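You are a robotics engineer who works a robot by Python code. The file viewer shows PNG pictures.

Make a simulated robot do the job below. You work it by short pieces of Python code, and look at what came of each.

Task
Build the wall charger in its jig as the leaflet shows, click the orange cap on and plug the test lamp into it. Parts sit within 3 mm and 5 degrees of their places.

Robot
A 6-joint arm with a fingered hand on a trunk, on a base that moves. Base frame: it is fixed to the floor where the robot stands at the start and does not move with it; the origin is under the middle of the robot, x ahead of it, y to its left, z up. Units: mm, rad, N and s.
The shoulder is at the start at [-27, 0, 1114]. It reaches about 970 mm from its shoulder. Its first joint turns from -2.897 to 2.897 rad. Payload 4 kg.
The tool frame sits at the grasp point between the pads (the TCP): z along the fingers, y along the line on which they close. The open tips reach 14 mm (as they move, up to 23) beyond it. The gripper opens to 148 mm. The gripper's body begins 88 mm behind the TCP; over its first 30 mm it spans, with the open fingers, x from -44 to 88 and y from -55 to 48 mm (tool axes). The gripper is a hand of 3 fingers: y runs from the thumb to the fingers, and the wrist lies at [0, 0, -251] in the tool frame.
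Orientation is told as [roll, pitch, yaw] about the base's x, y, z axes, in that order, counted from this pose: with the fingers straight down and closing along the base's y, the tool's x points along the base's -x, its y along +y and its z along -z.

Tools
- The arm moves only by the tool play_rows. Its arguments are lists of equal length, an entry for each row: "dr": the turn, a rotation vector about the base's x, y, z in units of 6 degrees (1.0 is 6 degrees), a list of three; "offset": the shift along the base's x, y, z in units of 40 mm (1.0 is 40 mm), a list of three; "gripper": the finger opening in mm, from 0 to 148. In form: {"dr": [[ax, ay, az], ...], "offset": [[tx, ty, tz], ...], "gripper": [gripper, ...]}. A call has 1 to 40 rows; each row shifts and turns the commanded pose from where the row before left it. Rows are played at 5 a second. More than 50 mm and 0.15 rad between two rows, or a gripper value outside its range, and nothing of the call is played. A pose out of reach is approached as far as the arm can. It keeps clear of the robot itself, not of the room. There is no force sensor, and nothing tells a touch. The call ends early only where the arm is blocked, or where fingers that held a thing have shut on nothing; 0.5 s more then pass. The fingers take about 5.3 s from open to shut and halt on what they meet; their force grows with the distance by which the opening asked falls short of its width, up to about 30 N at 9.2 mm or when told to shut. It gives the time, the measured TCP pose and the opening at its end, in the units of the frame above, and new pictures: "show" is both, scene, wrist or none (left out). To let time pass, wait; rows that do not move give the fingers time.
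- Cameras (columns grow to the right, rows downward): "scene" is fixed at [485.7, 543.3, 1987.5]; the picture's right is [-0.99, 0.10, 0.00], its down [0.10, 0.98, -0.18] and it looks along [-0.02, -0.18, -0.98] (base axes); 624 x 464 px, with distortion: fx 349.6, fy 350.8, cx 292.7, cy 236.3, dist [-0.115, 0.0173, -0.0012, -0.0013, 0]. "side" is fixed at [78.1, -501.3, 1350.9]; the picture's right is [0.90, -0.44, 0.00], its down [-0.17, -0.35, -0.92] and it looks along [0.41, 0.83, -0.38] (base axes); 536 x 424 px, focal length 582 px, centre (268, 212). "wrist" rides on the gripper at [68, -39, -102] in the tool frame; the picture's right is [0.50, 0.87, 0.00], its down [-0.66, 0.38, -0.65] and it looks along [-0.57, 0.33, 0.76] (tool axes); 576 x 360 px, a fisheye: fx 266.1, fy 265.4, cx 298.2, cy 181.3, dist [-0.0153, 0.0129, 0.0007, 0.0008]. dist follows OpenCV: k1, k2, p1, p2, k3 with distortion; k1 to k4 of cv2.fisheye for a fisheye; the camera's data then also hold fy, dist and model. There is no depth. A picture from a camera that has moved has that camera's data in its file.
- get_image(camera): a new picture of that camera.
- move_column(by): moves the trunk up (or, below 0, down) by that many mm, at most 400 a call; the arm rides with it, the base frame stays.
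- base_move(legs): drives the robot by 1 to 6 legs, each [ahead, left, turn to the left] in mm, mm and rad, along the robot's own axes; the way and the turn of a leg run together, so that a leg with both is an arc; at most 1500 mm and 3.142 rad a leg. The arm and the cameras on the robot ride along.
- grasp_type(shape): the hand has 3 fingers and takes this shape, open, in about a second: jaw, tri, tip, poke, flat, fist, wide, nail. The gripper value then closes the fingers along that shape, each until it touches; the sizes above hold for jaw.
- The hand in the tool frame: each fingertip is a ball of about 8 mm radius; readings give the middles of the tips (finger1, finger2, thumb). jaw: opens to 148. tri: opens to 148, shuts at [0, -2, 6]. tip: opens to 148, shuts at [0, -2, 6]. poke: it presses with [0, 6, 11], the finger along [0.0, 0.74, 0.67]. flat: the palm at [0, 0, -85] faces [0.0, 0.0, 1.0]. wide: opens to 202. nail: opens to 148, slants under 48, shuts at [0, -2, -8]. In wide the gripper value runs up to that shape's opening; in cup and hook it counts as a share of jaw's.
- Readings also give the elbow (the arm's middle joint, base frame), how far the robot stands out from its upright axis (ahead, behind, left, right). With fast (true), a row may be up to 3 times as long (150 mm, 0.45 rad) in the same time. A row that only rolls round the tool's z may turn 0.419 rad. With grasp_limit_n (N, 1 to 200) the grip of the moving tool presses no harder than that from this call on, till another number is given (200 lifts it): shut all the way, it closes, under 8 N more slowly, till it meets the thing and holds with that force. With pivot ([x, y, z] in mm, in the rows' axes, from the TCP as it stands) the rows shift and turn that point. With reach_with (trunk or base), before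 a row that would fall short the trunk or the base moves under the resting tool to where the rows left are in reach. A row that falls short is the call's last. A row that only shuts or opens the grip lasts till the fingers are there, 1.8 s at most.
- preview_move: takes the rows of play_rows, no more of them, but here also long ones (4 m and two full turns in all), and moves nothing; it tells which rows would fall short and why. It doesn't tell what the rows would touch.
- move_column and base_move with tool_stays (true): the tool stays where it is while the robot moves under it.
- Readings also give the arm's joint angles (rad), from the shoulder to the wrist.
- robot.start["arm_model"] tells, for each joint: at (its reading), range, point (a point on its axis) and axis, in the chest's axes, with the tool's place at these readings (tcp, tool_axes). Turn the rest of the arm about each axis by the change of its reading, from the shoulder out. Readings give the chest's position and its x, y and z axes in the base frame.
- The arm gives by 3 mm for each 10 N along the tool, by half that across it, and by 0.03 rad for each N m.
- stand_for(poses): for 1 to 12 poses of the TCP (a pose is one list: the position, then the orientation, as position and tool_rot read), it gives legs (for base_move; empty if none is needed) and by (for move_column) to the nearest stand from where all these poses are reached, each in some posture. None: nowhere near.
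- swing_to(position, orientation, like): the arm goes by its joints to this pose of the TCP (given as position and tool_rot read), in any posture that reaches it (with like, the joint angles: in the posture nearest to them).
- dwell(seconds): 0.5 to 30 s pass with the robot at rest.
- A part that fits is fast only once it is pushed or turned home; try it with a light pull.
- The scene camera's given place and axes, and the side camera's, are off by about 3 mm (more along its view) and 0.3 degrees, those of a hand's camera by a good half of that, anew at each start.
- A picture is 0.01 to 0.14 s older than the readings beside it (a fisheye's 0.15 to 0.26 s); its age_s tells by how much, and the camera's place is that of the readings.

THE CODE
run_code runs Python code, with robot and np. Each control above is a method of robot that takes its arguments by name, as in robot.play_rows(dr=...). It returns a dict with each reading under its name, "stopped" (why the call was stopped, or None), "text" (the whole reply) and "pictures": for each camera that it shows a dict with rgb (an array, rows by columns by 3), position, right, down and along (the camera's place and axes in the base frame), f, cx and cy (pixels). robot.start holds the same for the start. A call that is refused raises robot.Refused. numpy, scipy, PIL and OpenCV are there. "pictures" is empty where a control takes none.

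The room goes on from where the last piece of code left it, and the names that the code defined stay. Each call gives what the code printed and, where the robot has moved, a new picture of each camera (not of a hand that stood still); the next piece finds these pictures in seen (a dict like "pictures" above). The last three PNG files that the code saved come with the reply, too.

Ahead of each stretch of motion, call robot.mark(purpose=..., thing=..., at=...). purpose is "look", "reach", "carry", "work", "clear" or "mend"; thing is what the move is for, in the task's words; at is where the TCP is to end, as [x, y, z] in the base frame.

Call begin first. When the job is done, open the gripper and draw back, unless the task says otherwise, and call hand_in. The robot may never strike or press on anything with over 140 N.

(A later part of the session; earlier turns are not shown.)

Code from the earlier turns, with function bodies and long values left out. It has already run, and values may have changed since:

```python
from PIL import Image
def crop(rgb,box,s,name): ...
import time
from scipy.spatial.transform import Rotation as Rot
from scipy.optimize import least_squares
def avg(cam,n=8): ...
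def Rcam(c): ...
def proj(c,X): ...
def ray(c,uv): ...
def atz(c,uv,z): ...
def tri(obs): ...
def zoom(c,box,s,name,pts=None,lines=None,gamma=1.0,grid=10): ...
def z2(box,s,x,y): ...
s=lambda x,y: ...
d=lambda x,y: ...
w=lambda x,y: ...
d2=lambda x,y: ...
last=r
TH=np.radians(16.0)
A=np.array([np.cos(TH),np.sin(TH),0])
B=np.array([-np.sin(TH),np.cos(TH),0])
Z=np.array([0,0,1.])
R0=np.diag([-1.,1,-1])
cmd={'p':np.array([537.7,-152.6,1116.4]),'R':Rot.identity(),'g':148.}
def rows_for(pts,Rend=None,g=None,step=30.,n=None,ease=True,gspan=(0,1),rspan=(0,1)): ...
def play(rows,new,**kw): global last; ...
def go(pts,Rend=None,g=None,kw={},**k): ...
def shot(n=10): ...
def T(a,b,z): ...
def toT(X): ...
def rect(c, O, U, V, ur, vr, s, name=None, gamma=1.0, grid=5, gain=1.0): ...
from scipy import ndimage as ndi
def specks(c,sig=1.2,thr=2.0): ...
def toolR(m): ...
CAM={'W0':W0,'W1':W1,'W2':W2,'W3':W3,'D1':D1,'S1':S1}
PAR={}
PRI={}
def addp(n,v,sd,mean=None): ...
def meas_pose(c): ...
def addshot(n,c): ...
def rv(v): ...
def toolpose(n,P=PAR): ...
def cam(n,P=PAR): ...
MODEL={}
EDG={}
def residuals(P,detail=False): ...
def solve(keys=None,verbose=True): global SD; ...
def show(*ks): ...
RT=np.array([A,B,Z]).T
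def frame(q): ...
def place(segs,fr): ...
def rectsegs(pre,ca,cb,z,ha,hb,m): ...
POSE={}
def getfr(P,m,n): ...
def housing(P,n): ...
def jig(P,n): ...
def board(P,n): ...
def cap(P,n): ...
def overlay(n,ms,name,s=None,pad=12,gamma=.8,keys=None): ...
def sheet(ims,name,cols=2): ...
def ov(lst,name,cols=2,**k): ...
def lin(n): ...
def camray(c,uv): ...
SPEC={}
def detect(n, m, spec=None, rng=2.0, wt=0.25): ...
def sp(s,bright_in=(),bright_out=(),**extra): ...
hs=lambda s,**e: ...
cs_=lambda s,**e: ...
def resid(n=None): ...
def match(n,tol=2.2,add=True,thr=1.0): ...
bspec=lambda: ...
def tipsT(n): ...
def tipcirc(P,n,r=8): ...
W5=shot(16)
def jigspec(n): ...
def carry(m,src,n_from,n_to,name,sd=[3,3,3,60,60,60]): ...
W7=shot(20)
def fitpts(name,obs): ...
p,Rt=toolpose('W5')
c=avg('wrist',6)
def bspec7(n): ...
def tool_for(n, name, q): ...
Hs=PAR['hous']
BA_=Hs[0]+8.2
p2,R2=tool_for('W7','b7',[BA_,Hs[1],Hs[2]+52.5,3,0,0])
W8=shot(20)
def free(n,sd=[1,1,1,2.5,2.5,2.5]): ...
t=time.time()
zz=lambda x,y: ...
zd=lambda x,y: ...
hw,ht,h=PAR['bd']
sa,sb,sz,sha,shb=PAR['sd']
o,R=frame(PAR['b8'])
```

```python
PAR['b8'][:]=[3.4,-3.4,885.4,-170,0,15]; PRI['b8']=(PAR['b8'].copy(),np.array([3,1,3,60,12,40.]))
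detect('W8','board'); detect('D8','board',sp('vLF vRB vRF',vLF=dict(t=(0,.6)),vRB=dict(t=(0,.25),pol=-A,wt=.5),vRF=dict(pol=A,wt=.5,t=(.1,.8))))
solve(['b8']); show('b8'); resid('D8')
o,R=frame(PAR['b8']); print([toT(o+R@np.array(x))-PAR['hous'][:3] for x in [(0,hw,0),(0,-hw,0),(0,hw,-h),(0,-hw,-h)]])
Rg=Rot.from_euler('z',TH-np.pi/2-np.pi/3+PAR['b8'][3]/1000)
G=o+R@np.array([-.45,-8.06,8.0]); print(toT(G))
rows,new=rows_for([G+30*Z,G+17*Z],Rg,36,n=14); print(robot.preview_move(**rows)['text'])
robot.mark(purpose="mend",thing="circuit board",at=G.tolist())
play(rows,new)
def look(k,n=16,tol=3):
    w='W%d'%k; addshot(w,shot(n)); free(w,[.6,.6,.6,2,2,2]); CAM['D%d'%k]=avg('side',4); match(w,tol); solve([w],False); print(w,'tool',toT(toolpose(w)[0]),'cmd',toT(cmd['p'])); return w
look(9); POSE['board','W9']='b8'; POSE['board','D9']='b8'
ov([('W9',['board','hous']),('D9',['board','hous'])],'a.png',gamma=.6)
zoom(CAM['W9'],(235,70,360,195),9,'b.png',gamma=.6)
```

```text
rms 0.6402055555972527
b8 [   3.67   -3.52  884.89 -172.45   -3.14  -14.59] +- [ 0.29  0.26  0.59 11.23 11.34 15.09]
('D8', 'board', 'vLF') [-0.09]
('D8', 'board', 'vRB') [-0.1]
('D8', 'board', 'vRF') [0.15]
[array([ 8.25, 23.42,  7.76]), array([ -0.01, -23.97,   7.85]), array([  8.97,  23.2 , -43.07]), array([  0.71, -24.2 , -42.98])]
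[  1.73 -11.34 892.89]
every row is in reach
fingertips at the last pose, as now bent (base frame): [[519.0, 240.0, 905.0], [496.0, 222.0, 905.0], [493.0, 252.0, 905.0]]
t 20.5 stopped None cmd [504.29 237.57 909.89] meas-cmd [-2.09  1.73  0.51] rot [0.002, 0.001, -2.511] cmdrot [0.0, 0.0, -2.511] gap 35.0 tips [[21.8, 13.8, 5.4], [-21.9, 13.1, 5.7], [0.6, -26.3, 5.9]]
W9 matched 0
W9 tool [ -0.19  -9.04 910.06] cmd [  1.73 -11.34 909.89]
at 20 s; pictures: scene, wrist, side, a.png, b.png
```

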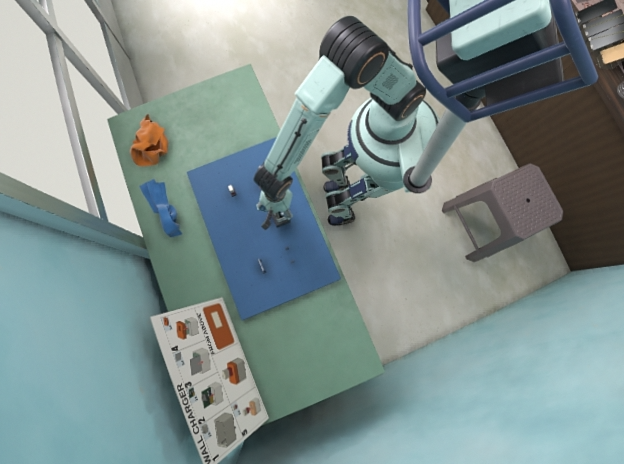

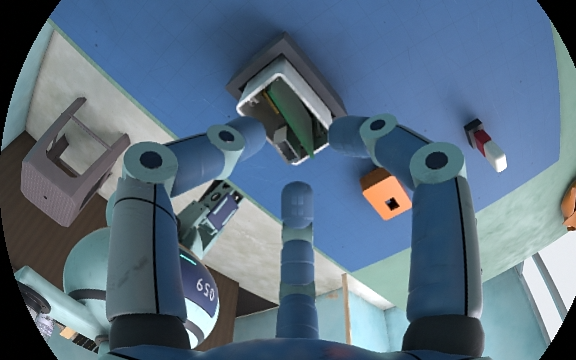

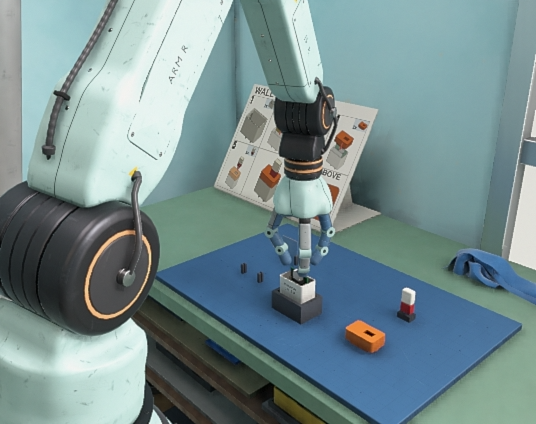

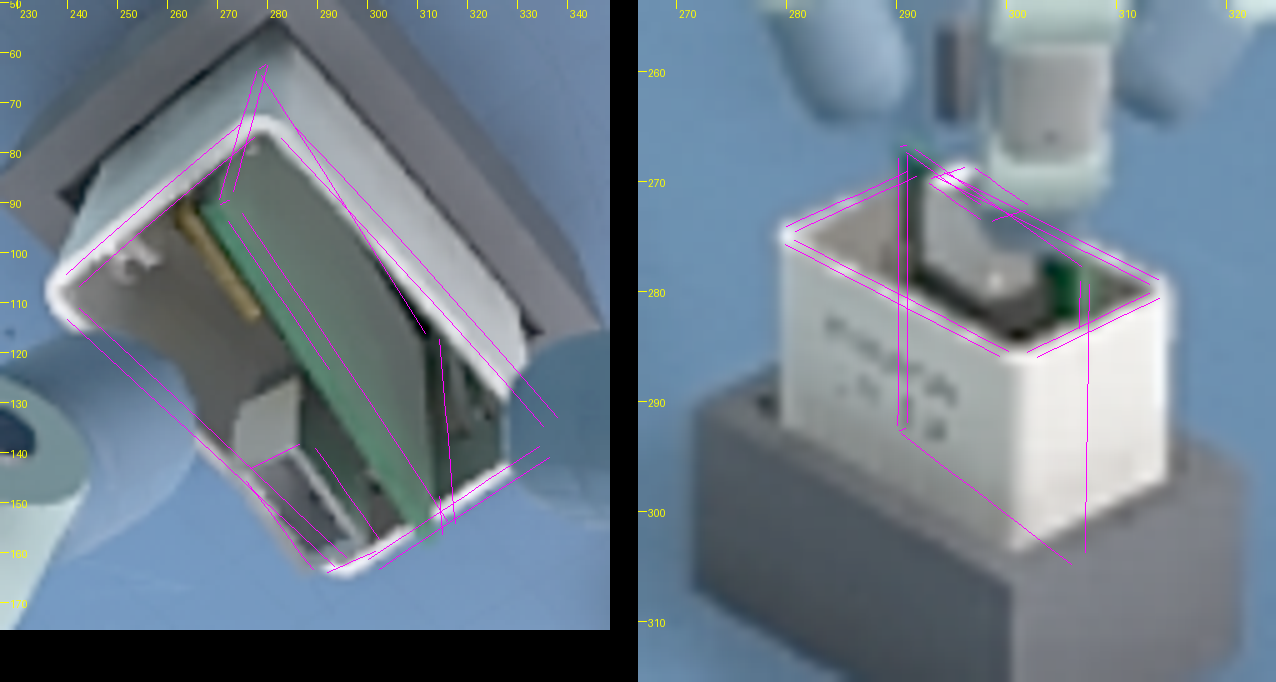

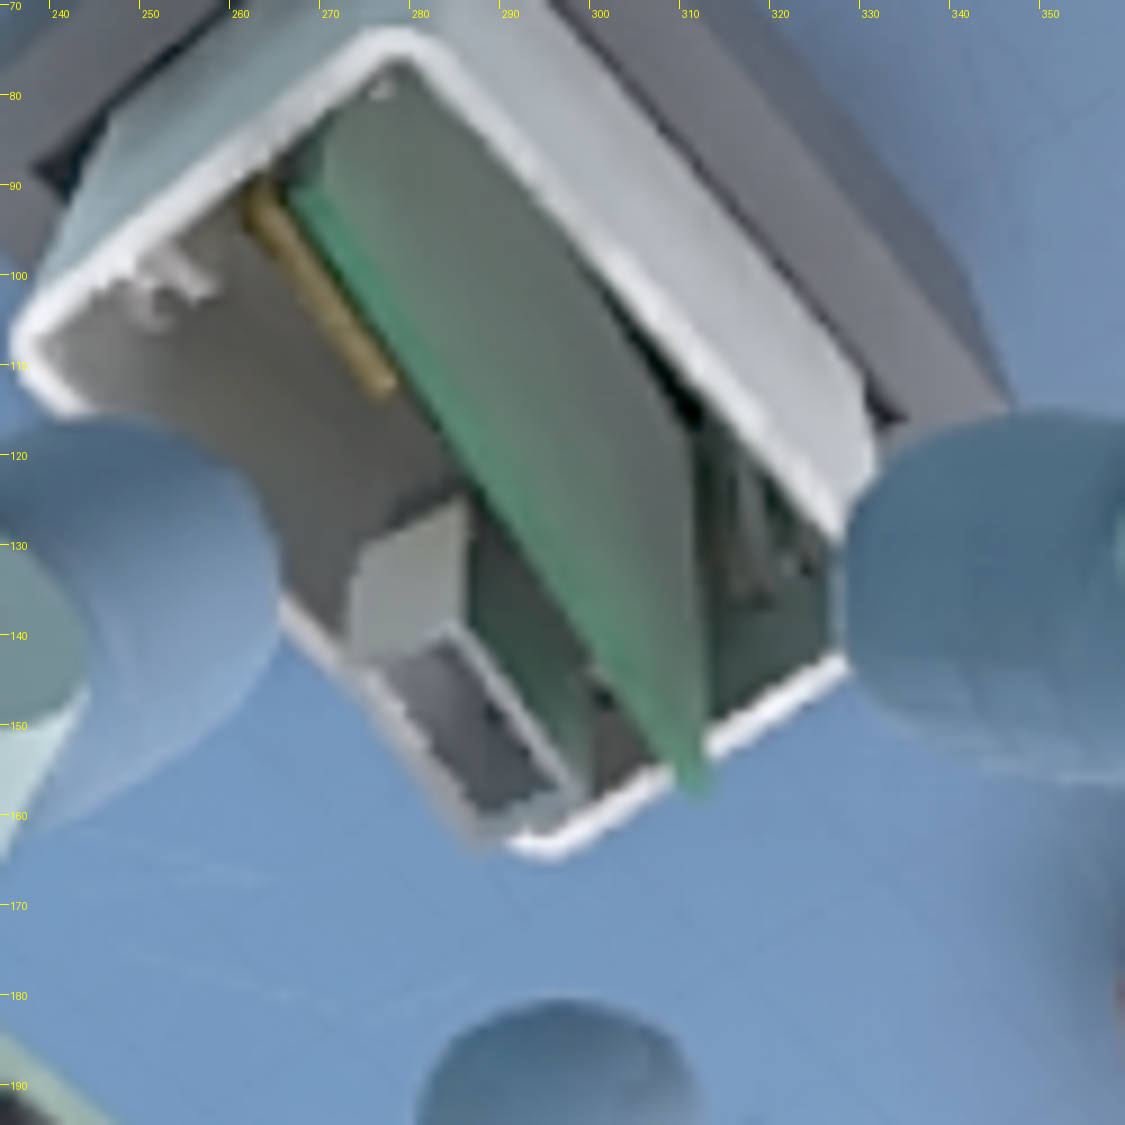

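```python
detect('W9','hous',hs('iL iB oR iR oF',iB=dict(t=(.15,.9)),iL=dict(t=(.4,.9)),oR=dict(t=(.6,.95)),iR=dict(t=(.6,.95)),oF=dict(t=(.35,.47))),rng=3.2)
detect('W9','cap',cs_('tF tB tL tR',tB=dict(t=(.3,.7)),tL=dict(t=(.1,.7)),tR=dict(t=(0,.7))),rng=3)
detect('W7','cap',cs_('tR tB',tB=dict(t=(0,.8))),rng=2)
solve(['W9'],False); match('W9',3)
detect('W9','jig',sp('tL tB',tB=dict(t=(.3,1))),rng=2)
for k in ('hous','cap'): detect('W9',k,rng=1.5)
solve(['W9'],False)
detect('W9','board',sp('tF vRB sB sF',['s'],tF=dict(pol=A,t=(0,.4)),vRB=dict(pol=B,t=(.2,1)),sF=dict(t=(0,.6),pol=-A,ch=[-1,0,1])),rng=3)
solve(); show('he','mat','hous','jig','W8','W9','b8','bd','sd'); resid('W9')
o,R=frame(PAR['b8']); print([toT(o+R@np.array(x))-PAR['hous'][:3] for x in [(0,hw,0),(0,-hw,0),(0,hw,-h),(0,-hw,-h)]])
for n in CAM:
    if n[0]=='W': print(n,toT(toolpose(n)[0])-toT(CAM[n]['cmd']['p']))
ov([('W9',['board','hous','tips']),('D9',['board','hous','tips'])],'a.png',gamma=.6)
```

```text
W9 matched 0
rms 0.7461727095127813
he [-0.71  1.09  1.25 -4.05 -3.14 -1.56] +- [0.5  0.53 1.12 0.95 0.94 1.34]
mat [813.03] +- [1.17]
hous [ -0.71  -2.69 877.     2.13] +- [0.41 0.4  1.14 2.16]
jig [ -0.82  -2.37 847.24  -5.3 ] +- [0.41 0.43 1.15 2.42]
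W8 [-0.05 -0.25 -1.03 -2.64  5.39  1.25] +- [0.34 0.28 0.29 0.91 0.9  0.79]
W9 [ 0.48 -0.03  0.5  -3.28 -0.69  1.24] +- [0.48 0.49 0.31 1.52 1.84 1.59]
b8 [   2.97   -2.73  885.45 -183.65   -1.34    6.42] +- [ 0.43  0.45  1.15  6.81 10.15  9.24]
bd [23.99  0.86 51.19] +- [0.15 0.03 1.23]
sd [-8.23 -8.22  8.38  4.24  7.97] +- [0.14 0.22 0.25 0.04 0.08]
('W9', 'hous', 'iL') [0.08 0.53]
('W9', 'hous', 'iB') [-0.59 -0.25 -0.01  0.43  0.85]
('W9', 'hous', 'oR') [-0.21]
('W9', 'hous', 'iR') [0.2]
('W9', 'hous', 'oF') [-0.17]
('W9', 'cap', 'tF') [0.97]
('W9', 'cap', 'tL') [-0.13]
('W9', 'cap', 'tR') [-0.04]
('W9', 'jig', 'tL') [-0.59 -0.41 -0.24  0.22  0.38]
('W9', 'jig', 'tB') [-0.56 -0.29 -0.13  0.22  0.36]
('W9', 'board', 'tF') [-0.07]
('W9', 'board', 'vRB') [-0.15]
('W9', 'board', 'sB') [ 0.02 -0.1 ]
('W9', 'board', 'sF') [0.15]
[array([ 8.07, 23.61,  8.41]), array([ -0.71, -23.69,   8.5 ]), array([  7.74,  23.58, -42.43]), array([ -1.04, -23.73, -42.34])]
W0 [0.48 0.07 0.09]
W1 [0.21 0.72 0.81]
W2 [0.19 0.46 0.3 ]
W3 [-0.17  0.    1.  ]
W4 [-0.2   1.21  0.72]
W5 [-0.12  1.08  1.11]
W6 [ 0.17  1.25 -1.14]
W7 [-1.19 -0.09  1.7 ]
W8 [-1.33  1.69  0.59]
W9 [-1.46  2.14  0.66]
at 20 s; pictures: a.png
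```

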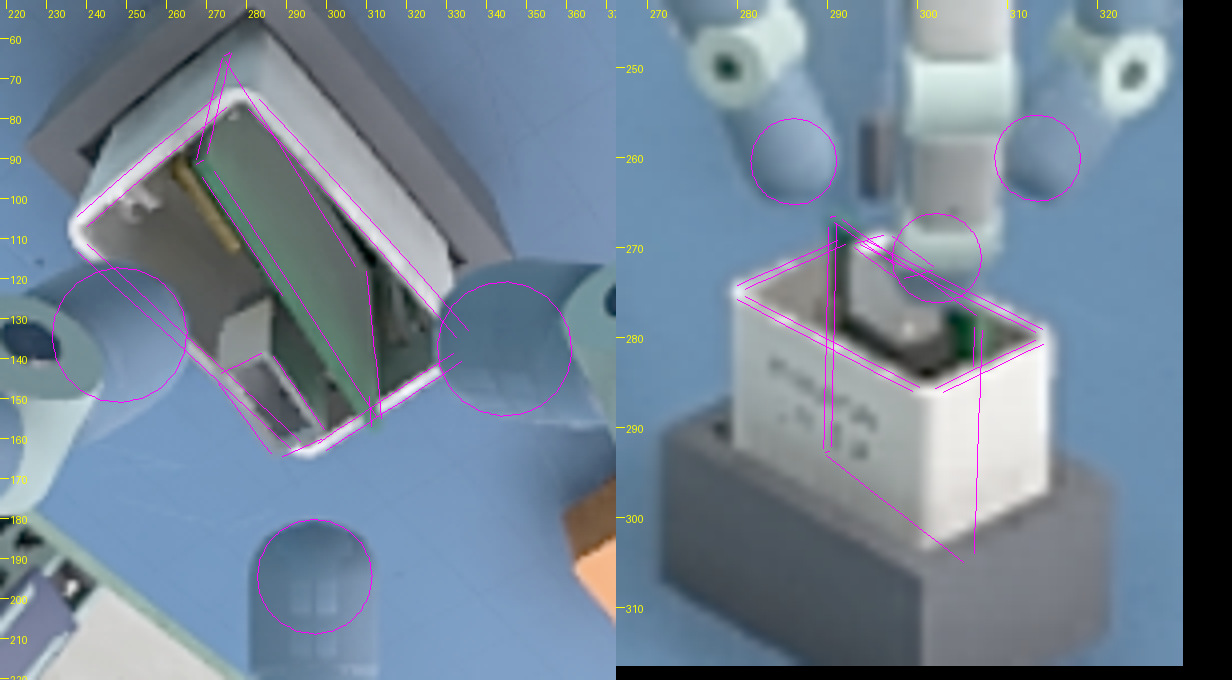

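```python
for n in CAM:
    if n[0]=='W': free(n,[1.3,1.3,.9,5,5,15])
solve(['W9']); show('W9'); match('W9',3)
for k in ('hous','cap','jig','board'): detect('W9',k,rng=2)
solve(); match('W9',2.5)
for k in ('hous','cap','jig','board'): detect('W9',k,rng=1.3)
solve(); show('he','mat','hous','jig','W2','W3','W4','W5','W6','W7','W8','W9','b8','bd','sd'); resid('W9')
o,R=frame(PAR['b8']); print([toT(o+R@np.array(x))-PAR['hous'][:3] for x in [(0,hw,0),(0,-hw,0),(0,hw,-h),(0,-hw,-h)]])
for n in CAM:
    if n[0]=='W': print(n,toT(toolpose(n)[0])-toT(CAM[n]['cmd']['p']), Rot.from_matrix(toolpose(n)[1]@R0.T@CAM[n]['cmd']['R'].as_matrix().T).as_rotvec()@RT*1000)
ov([('W9',['board','hous','tips']),('D9',['board','hous','tips'])],'a.png',gamma=.6)
```

```text
rms 0.7492395940286961
W9 [ 0.46  0.04  0.45 -4.9  -1.36  4.27] +- [0.13 0.11 0.24 1.62 2.54 2.33]
W9 matched 0
rms 0.6368437087935319
W9 matched 5
rms 0.6340932081225539
he [-0.93  1.33  1.5  -2.79 -2.35 -1.51] +- [0.78 0.82 1.26 1.57 1.57 2.56]
mat [812.89] +- [1.36]
hous [ -0.49  -2.79 876.79   4.4 ] +- [0.75 0.62 1.31 2.71]
jig [ -0.62  -2.41 847.07   1.25] +- [0.75 0.64 1.33 2.89]
W2 [-0.07  0.57  0.75 -1.83 -1.61 -0.34] +- [0.49 0.51 0.36 1.78 1.79 3.02]
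W3 [ 0.25  0.5   0.95 -1.26 -1.62  0.8 ] +- [0.48 0.49 0.35 1.65 1.79 3.04]
W4 [ 0.14 -0.48 -0.61 -0.38 -0.78  0.91] +- [0.51 0.54 0.37 1.86 1.9  3.11]
W5 [ 0.16 -0.27 -0.07  0.55  0.51  0.74] +- [0.52 0.55 0.37 1.98 2.13 3.2 ]
W6 [-0.51 -0.69 -0.62  0.21  0.74  0.85] +- [0.53 0.55 0.43 2.08 2.58 3.2 ]
W7 [ 0.27 -0.64 -0.46  1.81 -1.06  1.59] +- [0.47 0.49 0.37 1.71 1.81 3.03]
W8 [ 0.14 -0.21 -0.98 -3.77  6.49  2.29] +- [0.54 0.51 0.41 1.81 1.74 3.01]
W9 [ 0.79  0.04  0.61 -3.67 -6.62 26.85] +- [0.8  0.87 0.4  2.06 2.09 3.07]
b8 [   3.27   -2.71  885.47 -167.92    1.09  -11.51] +- [ 0.76  0.63  1.31  6.95 10.22  9.49]
bd [23.93  0.86 51.48] +- [0.16 0.03 1.25]
sd [-8.11 -8.25  8.22  4.23  7.95] +- [0.14 0.22 0.25 0.04 0.08]
('sp', 'W9') [ 0.25  0.15  0.09 -0.01 -0.18 -0.08 -0.08 -0.03 -0.1   0.06]
('W9', 'hous', 'iL') [0.17 0.32]
('W9', 'hous', 'iB') [ 0.04 -0.01  0.05  0.2   0.24]
('W9', 'hous', 'oR') [-0.12]
('W9', 'hous', 'iR') [0.18]
('W9', 'hous', 'oF') [0.08]
('W9', 'cap', 'tF') [-0.1  -0.06]
('W9', 'cap', 'tB') [-0.12]
('W9', 'cap', 'tL') [-0.14]
('W9', 'cap', 'tR') [0.02]
('W9', 'jig', 'tL') [ 0.03 -0.12 -0.07 -0.02 -0.17]
('W9', 'jig', 'tB') [-0.   -0.05 -0.1  -0.05 -0.2 ]
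('W9', 'board', 'tF') [-0.17]
('W9', 'board', 'vRB') [-0.05]
('W9', 'board', 'sB') [ 0.12 -0.11]
('W9', 'board', 'sF') [0.1]
[array([ 7.78, 23.8 ,  8.73]), array([ -0.26, -23.64,   8.64]), array([  8.36,  23.81, -42.1 ]), array([  0.32, -23.63, -42.2 ])]
W0 [ 0.49  0.38 -0.14] [-0.99 -3.86 -0.14]
W1 [0.09 0.82 0.65] [ 1.55 -1.99  2.31]
W2 [0.39 0.52 0.26] [-0.56 -0.66 -1.29]
W3 [-0.15 -0.15  0.97] [-1.77 -0.92  1.5 ]
W4 [-0.26  0.99  0.76] [ 2.26 -1.91 -2.27]
W5 [-0.22  0.84  1.22] [ 2.43 -2.04 -2.99]
W6 [ 0.1   0.98 -1.08] [ 2.45 -2.26 -2.18]
W7 [-1.01 -0.16  1.66] [-0.61 -1.21 -2.5 ]
W8 [-1.13  1.67  0.64] [1.1  6.11 2.93]
W9 [-1.14  2.12  0.77] [-6.66 -6.56 28.15]
at 20 s; pictures: a.png
```

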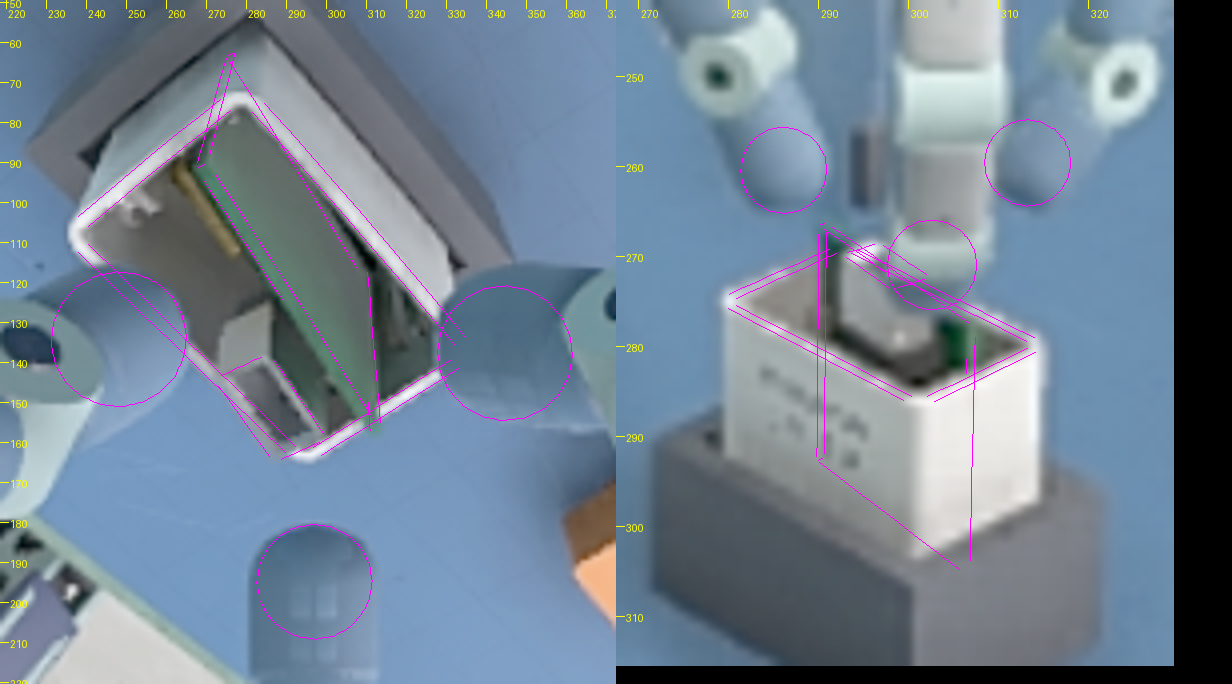

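```python
last=robot.dwell(seconds=.5); print(last['time'],last['position'],last['tool_rot'])
def look(k,n=16,tol=3):
    w='W%d'%k; addshot(w,shot(n)); free(w,[.8,.8,.8,3,3,5]); CAM['D%d'%k]=avg('side',4); match(w,tol); solve([w],False); print(w,'tool',toT(toolpose(w)[0]),'cmd',toT(cmd['p']),PAR[w]); return w
look(10); POSE['board','W10']='b8'; POSE['board','D10']='b8'
ov([('W10',['board','hous']),('W9',['board','hous'])],'a.png',gamma=.6)
Image.fromarray(np.clip(128+2*(CAM['W10']['rgb'].astype(int)-CAM['W9']['rgb']),0,255).astype(np.uint8)).save('b.png')
```

```text
21.0 [502.1, 239.1, 910.3] [0.002, 0.0, -2.511]
W10 matched 5
W10 tool [  0.21  -9.58 909.73] cmd [  1.73 -11.34 909.89] [ 0.68 -0.23 -0.2  -0.7  -1.1  -0.21]
at 21 s; pictures: scene, wrist, side, a.png, b.png
```

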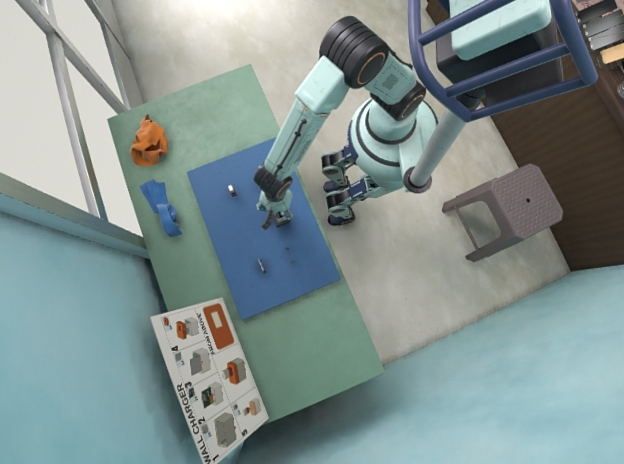

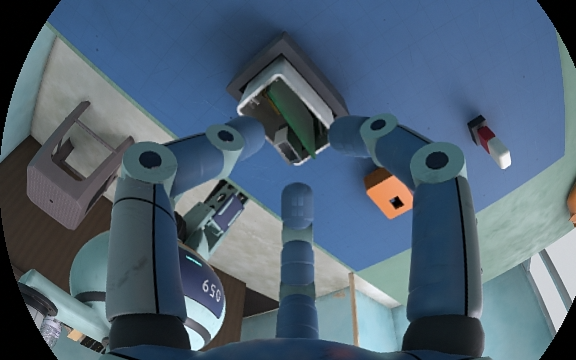

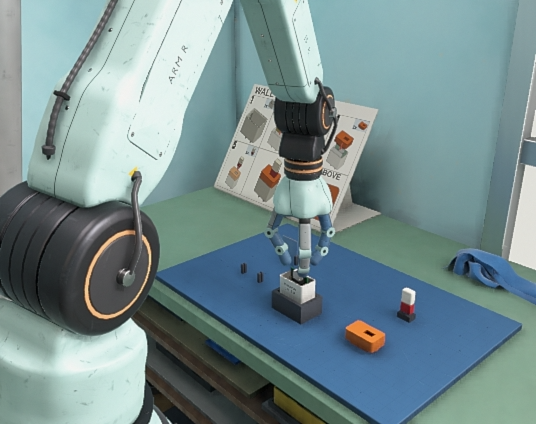

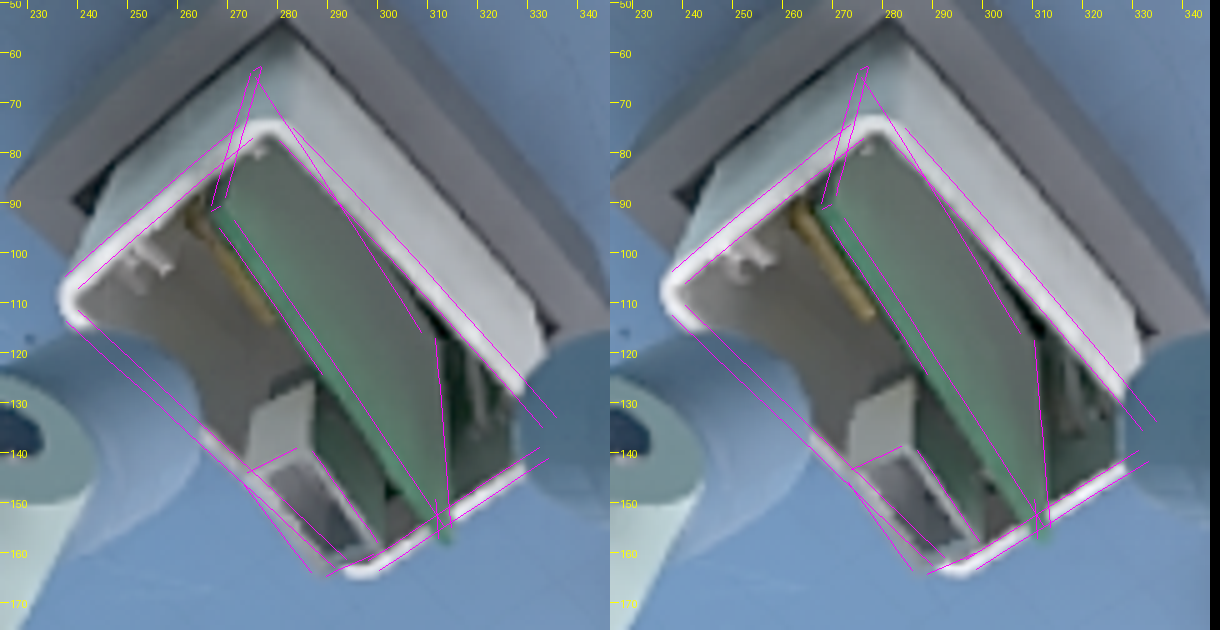

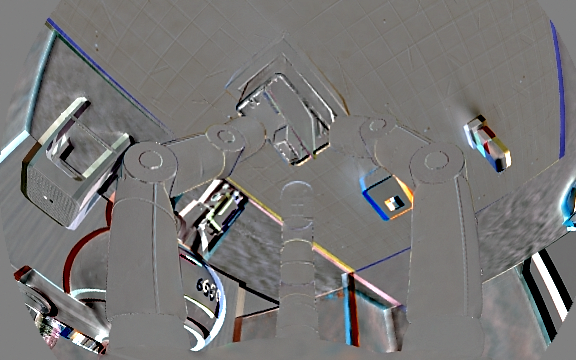

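```python
for n in CAM:
    if n[0]=='W' and n not in('W8','W9'): free(n,[.7,.7,.7,2,2,2])
for k in ('hous','cap','jig','board'): detect('W10',k,SPEC['W9',k],rng=1.5)
solve(); show('he','mat','hous','W10','b8','sd')
def go(pts,Rend=None,g=None,kw={},still=1,**k):
    rows,new=rows_for(pts,Rend,g,**k)
    for _ in range(still): rows['dr'].append([0,0,0]);rows['offset'].append([0,0,0]);rows['gripper'].append(rows['gripper'][-1])
    return play(rows,new,**kw)
def sync(n):
    p,Rt=toolpose(n); cmd['p']=p.copy(); cmd['R']=Rot.from_matrix(Rt@R0.T); CAM[n]['cmd']=dict(cmd)
sync('W10')
o,R=frame(PAR['b8']); G=o+R@np.array([-.45,-8.2,8.0]); print(toT(cmd['p']),toT(G))
Rg=Rot.from_euler('z',TH-np.pi/2-np.pi/3+PAR['b8'][3]/1000)
robot.mark(purpose="mend",thing="circuit board",at=G.tolist())
go([G],Rg,g=31,n=4,still=0)
go([G],g=16,n=3,still=2,kw=dict(grasp_limit_n=5))
look(11); POSE['board','W11']='b8'; POSE['board','D11']='b8'
def tipsIn(n,name):
    o,R=frame(PAR[name]); p,Rt=toolpose(n); return np.array([R.T@(p+Rt@np.array(t)-o) for t in CAM[n]['meas']['fingertips']])
print(tipsIn('W11','b8'))
ov([('W11',['board','hous','tips']),('D11',['board','hous','tips'])],'a.png',gamma=.6)
zoom(CAM['W11'],(235,70,360,195),9,'b.png',gamma=.6)
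```

```text
rms 0.7115892189028418
he [-0.78  1.09  1.51 -4.   -2.6  -1.49] +- [0.53 0.55 1.24 1.01 0.98 1.49]
mat [812.71] +- [1.3]
hous [ -0.67  -2.75 876.62   3.45] +- [0.44 0.42 1.27 2.18]
W10 [ 0.35  0.13 -0.01 -0.39 -0.56 -0.94] +- [0.5  0.52 0.32 1.31 1.34 0.96]
b8 [   3.05   -2.58  885.42 -166.8     3.72  -13.91] +- [0.45 0.47 1.27 6.22 9.9  8.62]
sd [-8.07 -8.3   8.15  4.22  7.96] +- [0.13 0.21 0.22 0.04 0.08]
[ -0.01  -9.14 909.92] [  1.13 -10.61 893.38]
t 22.2 stopped None cmd [503.51 238.11 893.38] meas-cmd [ 0.39 -1.11 -0.08] rot [0.002, 0.0, -2.511] cmdrot [0.0, 0.0, -2.506] gap 29.0 tips [[19.4, 11.7, 5.8], [-19.6, 12.0, 5.5], [-0.3, -23.5, 5.1]]
t 23.9 stopped None cmd [503.51 238.11 893.38] meas-cmd [ 0.39 -0.91  0.12] rot [0.002, 0.0, -2.511] cmdrot [0.0, 0.0, -2.506] gap 16.4 tips [[10.2, 6.0, 3.7], [-12.9, 8.5, 6.2], [0.5, -15.7, 5.7]]
W11 matched 5
W11 tool [  1.25 -12.   893.32] cmd [  1.13 -10.61 893.38] [ 0.63 -0.77  0.4  -1.05  1.99 -1.09]
[[ 11.67  -9.74   4.08]
 [ -7.19 -23.38   1.95]
 [ -7.54   4.28   2.25]]
at 24 s; pictures: scene, wrist, side, a.png, b.png
```

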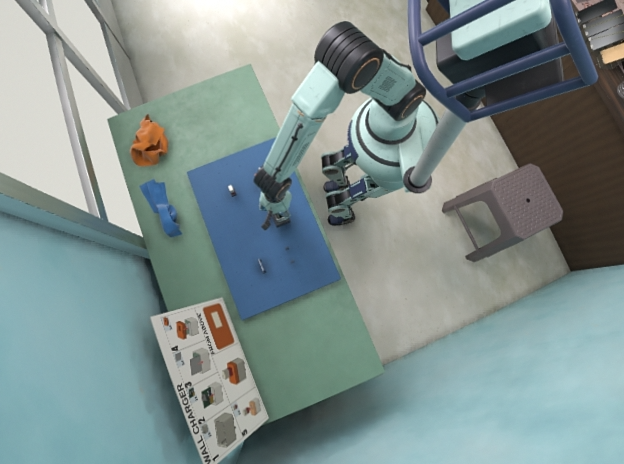

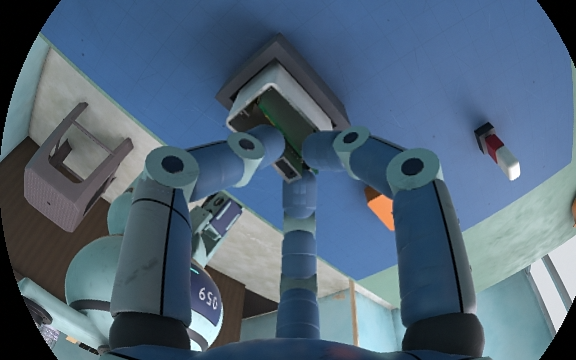

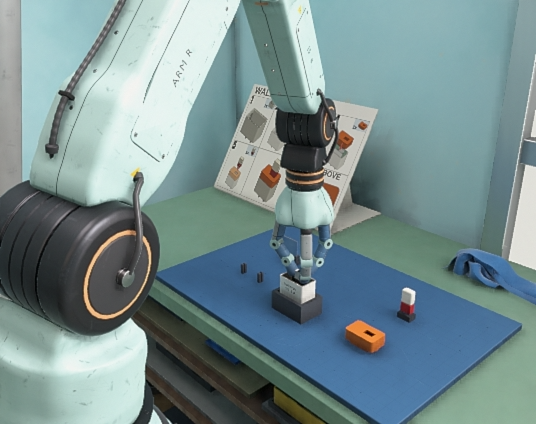

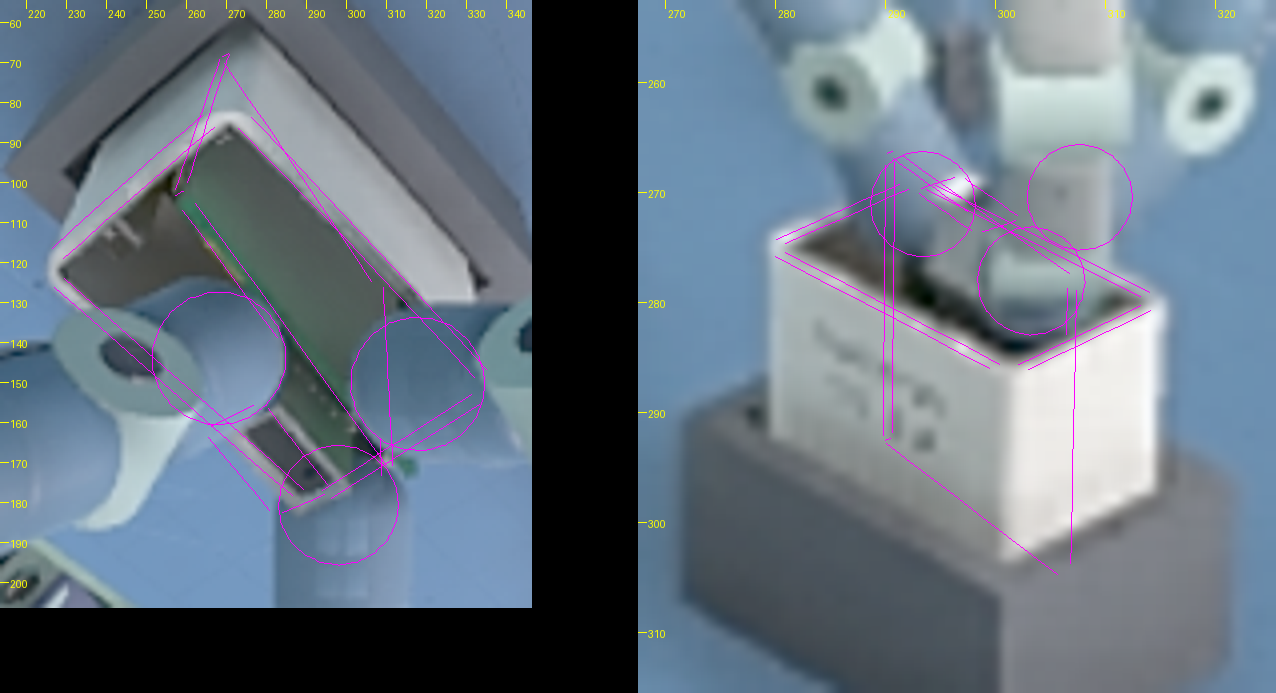

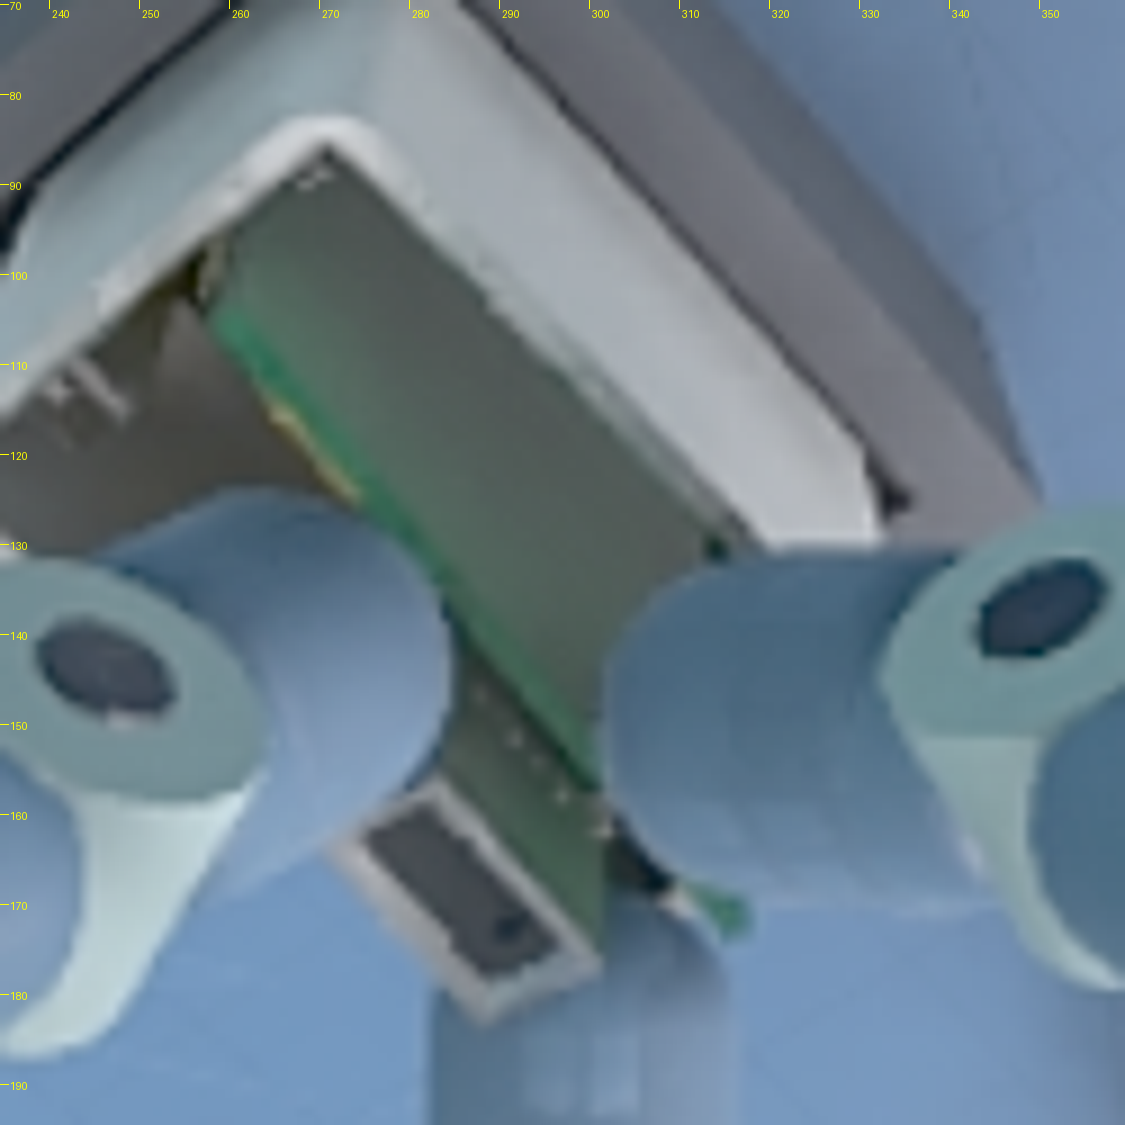

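```python
Hs=PAR['hous']
for nm,o_ in [('rear',[('W2',(320.7,31.2)),('W9',(276.7,79.5)),('W10',(275.5,80.))]),('front',[('W2',(314.3,27.7)),('W8',(288.5,68.5))]),('plate rear',[('W2',(289.3,20.3)),('W9',(257.3,101.8)),('W10',(257,102.7))])]:
    X,r_=tri([(cam(n),uv) for n,uv in o_]); print(nm,toT(X)-Hs[:3],r_)
detect('W11','hous',hs('iL iB',iB=dict(t=(.6,.95)),iL=dict(t=(.1,.9))),rng=2); detect('W11','jig',sp('tL tB',tB=dict(t=(.3,1))),rng=2); solve(['W11'])
addp('b11',PAR['b8']+[1.2,0,0,50,0,0],[3,1,.5,60,12,40.]); POSE['board','W11']='b11'; POSE['board','D11']='b11'
detect('W11','board',sp('tF sB sF sL sR',['s'],tF=dict(pol=A,t=(-.4,.1))),rng=3); solve(['b11']); detect('W11','board',rng=1.5); solve(['b11']); show('b11','W11'); resid('W11'); print(tipsIn('W11','b11'))
sync('W11')
go([cmd['p']+37*Z],n=8)
look(12); carry('board','b11','W11','W12','b12'); print(PAR['b12'])
ov([('W12',['board','hous']),('D12',['board','hous'])],'a.png',gamma=.6)
zoom(CAM['W12'],(235,55,360,195),8,'b.png',gamma=.6)
```

```text
rear [ 9.93 22.14 -8.44] [array([ 0.1, -0.3]), array([-0.3,  0.1]), array([0.6, 0.1])]
front [ 5.96 21.74 -9.27] [array([-0.2,  0.1]), array([ 0.1, -0.1])]
plate rear [-8.   18.75 -9.  ] [array([0. , 0.1]), array([-0.4, -0.1]), array([0.3, 0. ])]
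rms 0.7079972733151375
rms 0.7165984653417466
rms 0.7184235719210148
b11 [   4.45   -3.17  885.23 -100.03    3.71  -48.26] +- [ 0.25  0.38  0.45 16.46 11.89 20.54]
W11 [ 0.34 -0.68 -0.12 -3.19  0.28 -0.47] +- None
('sp', 'W11') [ 0.35  0.1   0.08  0.11 -0.17 -0.09 -0.24 -0.16  0.12  0.01]
('W11', 'hous', 'iL') [0.12 0.2  0.28]
('W11', 'hous', 'iB') [0.05 0.05]
('W11', 'jig', 'tL') [-0.07 -0.18 -0.09 -0.31]
('W11', 'jig', 'tB') [ 0.11  0.   -0.01 -0.01 -0.12]
('W11', 'board', 'tF') [-0.16]
('W11', 'board', 'sB') [-0.03 -0.16]
('W11', 'board', 'sF') [-0.06  0.8 ]
('W11', 'board', 'sR') [0.02]
[[  9.4   -9.9    3.5 ]
 [-10.37 -22.27   2.07]
 [ -8.89   5.35   2.2 ]]
t 25.8 stopped None cmd [503.72 236.89 929.81] meas-cmd [0.08 0.91 0.29] rot [0.002, 0.0, -2.511] cmdrot [0.004, -0.002, -2.51] gap 15.9 tips [[11.2, 5.8, 5.0], [-14.1, 8.0, 5.7], [0.5, -15.7, 5.7]]
W12 matched 8
W12 tool [  0.57 -11.93 929.2 ] cmd [  0.99 -11.84 929.81] [-0.14 -0.59 -1.16  0.76  1.4  -2.11]
[   4.05   -3.24  921.66 -101.66    7.65  -48.99]
at 26 s; pictures: scene, wrist, side, a.png, b.png
```

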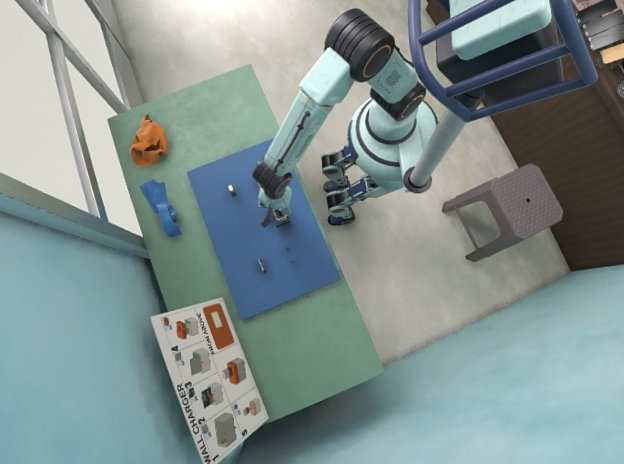

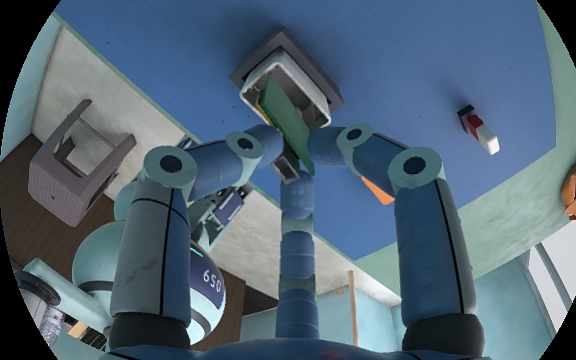

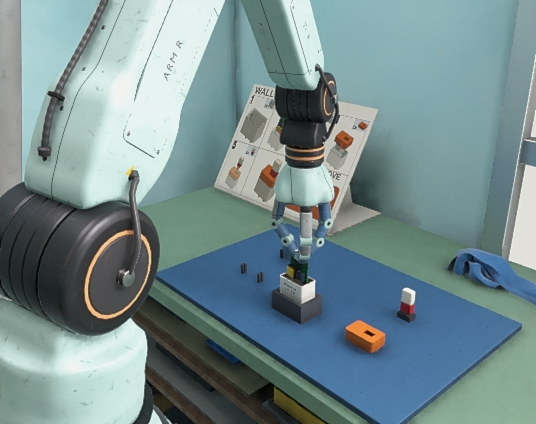

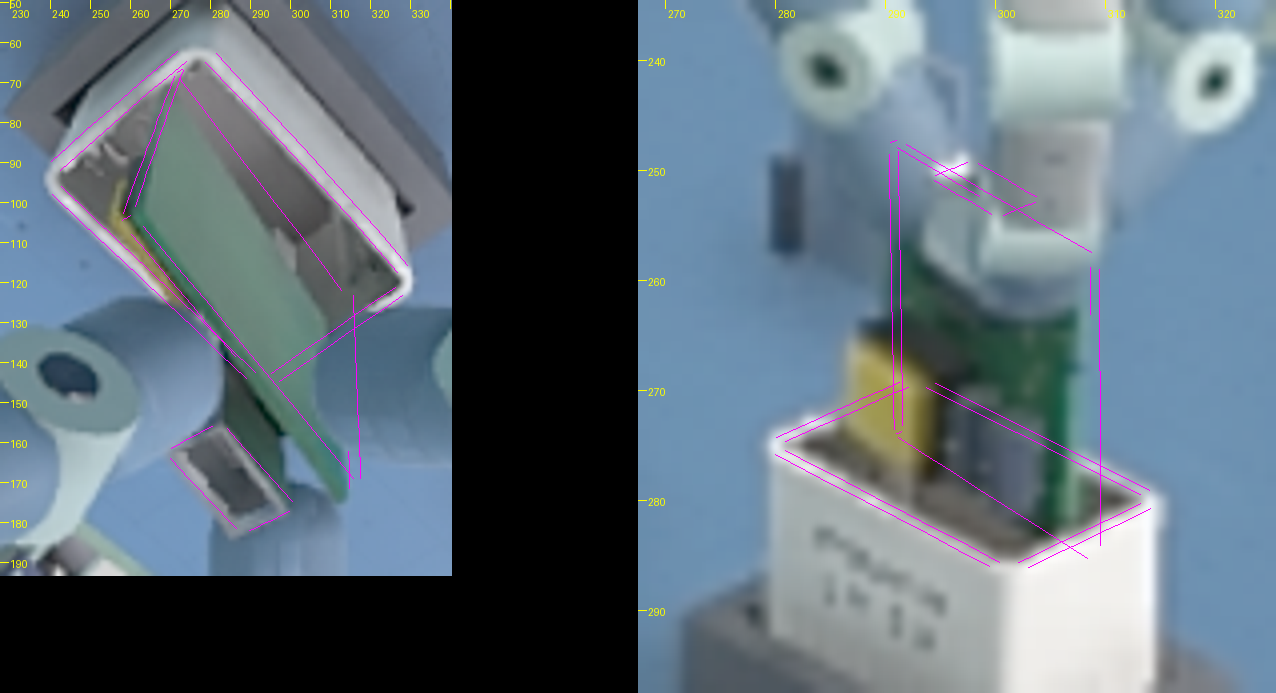

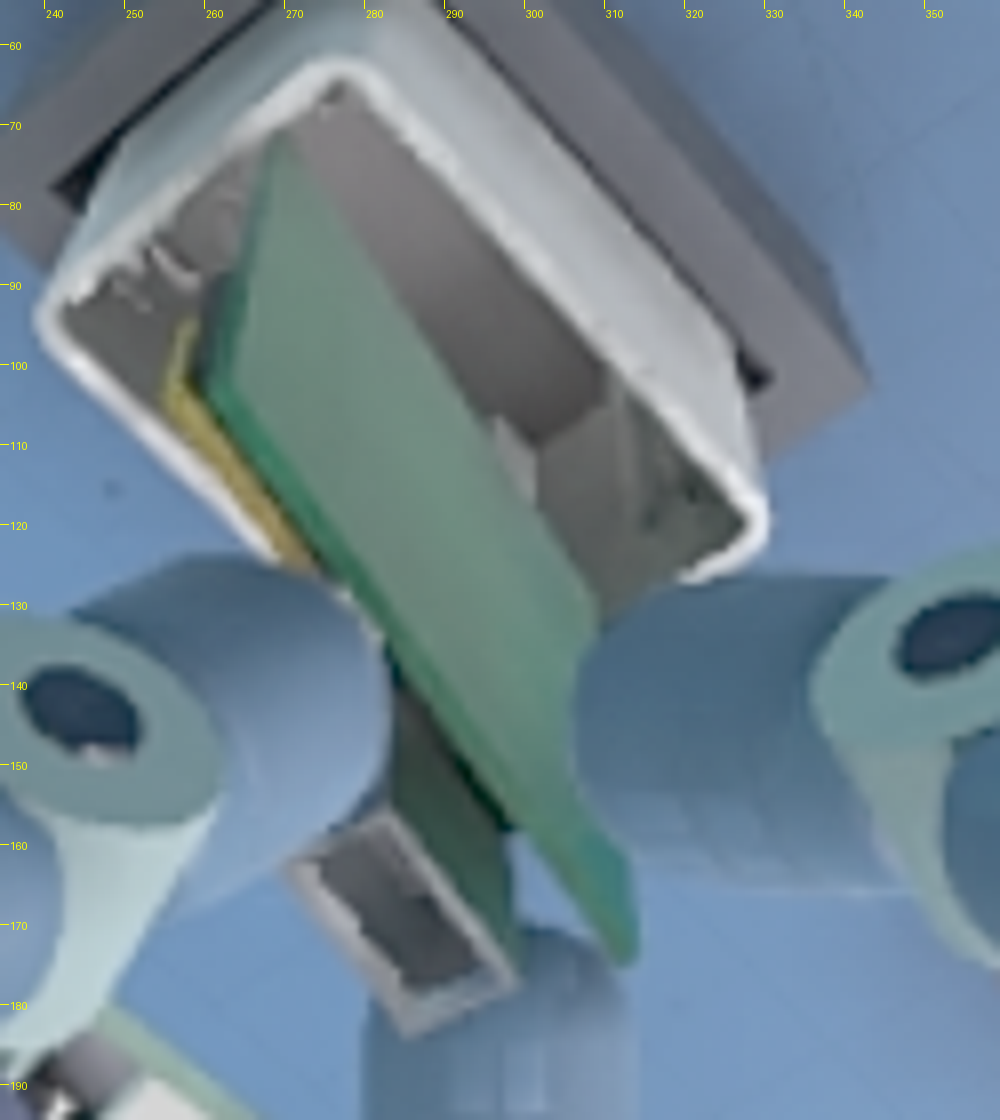

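```python
def hj(n):
    detect(n,'hous',hs('iL iB oF oR',iB=dict(t=(.15,.95)),iL=dict(t=(.35,.9)),oF=dict(t=(.5,1)),oR=dict(t=(.85,1))),rng=2); detect(n,'jig',sp('tL tB',tB=dict(t=(.1,1))),rng=2); solve([n],False)
hj('W12')
hw,ht,h=PAR['bd']; sa,sb,sz,sha,shb=PAR['sd']; zz=lambda x,y:z2((235,55),8,x,y)
fitpts('b12',[('W12',(ht,hw,-h),zz(286,136)),('W12',(ht,-hw,-h),zz(600,612)),('W12',(-ht,hw,0),zz(203,385)),('W12',(-ht,-hw,0),zz(620,970)),('W12',(sa-sha,sb+shb,sz),zz(281,868)),('W12',(sa+sha,sb+shb,sz),zz(389,806)),('W12',(sa-sha,sb-shb,sz),zz(408,1040)),('W12',(sa+sha,sb-shb,sz),zz(522,982))])
def board(P,n):
    hw,ht,h=P['bd']; sa,sb,sz,sha,shb=P['sd']
    s={'tB':((ht,-hw+2,0),(ht,hw-2,0)),'tF':((-ht,2,0),(-ht,hw-2,0)),'tF2':((-ht,-hw+1,0),(-ht,0,0)),'vRF':((-ht,-hw,-1),(-ht,-hw,-9)),'vRB':((ht,-hw,-2),(ht,-hw,-24)),'vLF':((-ht,hw,-2),(-ht,hw,-24)),'vLB':((ht,hw,-2),(ht,hw,-24)),'tL':((-ht*.6,hw,0),(ht*.6,hw,0)),
       'vLF2':((-ht,hw,-24),(-ht,hw,-h+1)),'vLB2':((ht,hw,-24),(ht,hw,-h+1)),'vRB2':((ht,-hw,-24),(ht,-hw,-h+2)),'vRF2':((-ht,-hw,-14),(-ht,-hw,-h+10)),'bF':((-ht,-hw+1,-h),(-ht,hw-1,-h)),'bB':((ht,-hw+1,-h),(ht,hw-1,-h)),'bL':((-ht*.6,hw,-h),(ht*.6,hw,-h))}
    s.update(rectsegs('s',sa,sb,sz,sha,shb,1.2)); return place(s,getfr(P,'board',n))
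MODEL['board']=board
GR=[-.5,1,-.5]
def bback(n):
    detect(n,'board',sp('tF2 bB vLB vLB2 vRB sB sF sR',['s'],tF2=dict(pol=A,ch=GR),bB=dict(pol=-A,ch=GR),vLB=dict(pol=-B),vLB2=dict(pol=-B),vRB=dict(t=(-.05,.25),ch=[0,0,1],pol=-B),sF=dict(t=(0.2,.8),pol=-A,ch=[-1,0,1]),sR=dict(pol=-B,ch=[-1,0,1])),rng=1.7)
bback('W12')
detect('D12','board',sp('vRF2 vLF',vRF2=dict(pol=A,wt=.4),vLF=dict(t=(.85,1.15),wt=.4)))
PRI['b12']=(PAR['b12'].copy(),np.array([3,3,3,60,60,60.])); solve(['b12','bd']); show('b12','bd','W12'); resid('W12'); resid('D12')
def corners(name,hw,h):
    o,R=frame(PAR[name]); print('TL,TR,BL,BR',[toT(o+R@np.array(x))-PAR['hous'][:3] for x in [(0,hw,0),(0,-hw,0),(0,hw,-h),(0,-hw,-h)]])
corners('b12',hw,PAR['bd'][2]); print(tipsIn('W12','b12'))
ov([('W12',['board','hous']),('D12',['board','hous'])],'a.png',gamma=.6)
```

```text
b12 [   3.73   -3.02  921.52 -164.82  -30.61   52.73] res [ 0.51  0.84 -0.62 -1.14  0.34  0.36  0.24  0.22 -1.71 -0.53  0.   -0.81  0.43  0.44  0.82  0.62]
rms 0.7621763291112916
b12 [   3.7    -3.22  921.95 -168.87   -3.9    49.61] +- [ 0.36  0.43  0.64  4.88 11.24  3.71]
bd [23.94  0.87 51.63] +- [0.06 0.02 0.31]
W12 [-0.25 -0.27 -1.42 -1.69  1.59 -1.67] +- None
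('sp', 'W12') [ 0.3   0.02 -0.39 -0.32  0.14  0.13  0.03 -0.14 -0.4   0.7   0.2  -0.07  0.02 -0.13  0.28  0.15]
('W12', 'hous', 'iL') [-0.13  0.36]
('W12', 'hous', 'iB') [-0.1 -0.2 -0.2 -0.2 -0.2]
('W12', 'hous', 'oF') [-0.13 -0.02  0.08]
('W12', 'hous', 'oR') [-0.05]
('W12', 'jig', 'tL') [-1.33  0.47  0.16  0.05  0.04]
('W12', 'jig', 'tB') [0.33 0.32 0.22 0.22 0.21]
('W12', 'board', 'tF2') [-0.09 -0.02 -0.04]
('W12', 'board', 'bB') [ 0.02 -0.05 -0.03  0.    0.13]
('W12', 'board', 'vLB') [-0.18]
('W12', 'board', 'vLB2') [0.06]
('W12', 'board', 'vRB') [-0.11]
('W12', 'board', 'sB') [ 0.01 -0.  ]
('W12', 'board', 'sF') [0.36]
('W12', 'board', 'sR') [0.16]
('D12', 'board', 'vRF2') [-0.02]
('D12', 'board', 'vLF') [0.11]
TL,TR,BL,BR [array([ 8.38, 23.12, 45.13]), array([  0.35, -24.06,  45.52]), array([ 5.82, 23.14, -6.43]), array([ -2.22, -24.04,  -6.04])]
[[ 10.79  -8.28   2.46]
 [-10.   -22.76   0.66]
 [ -9.12   5.06   0.84]]
at 26 s; pictures: a.png
```

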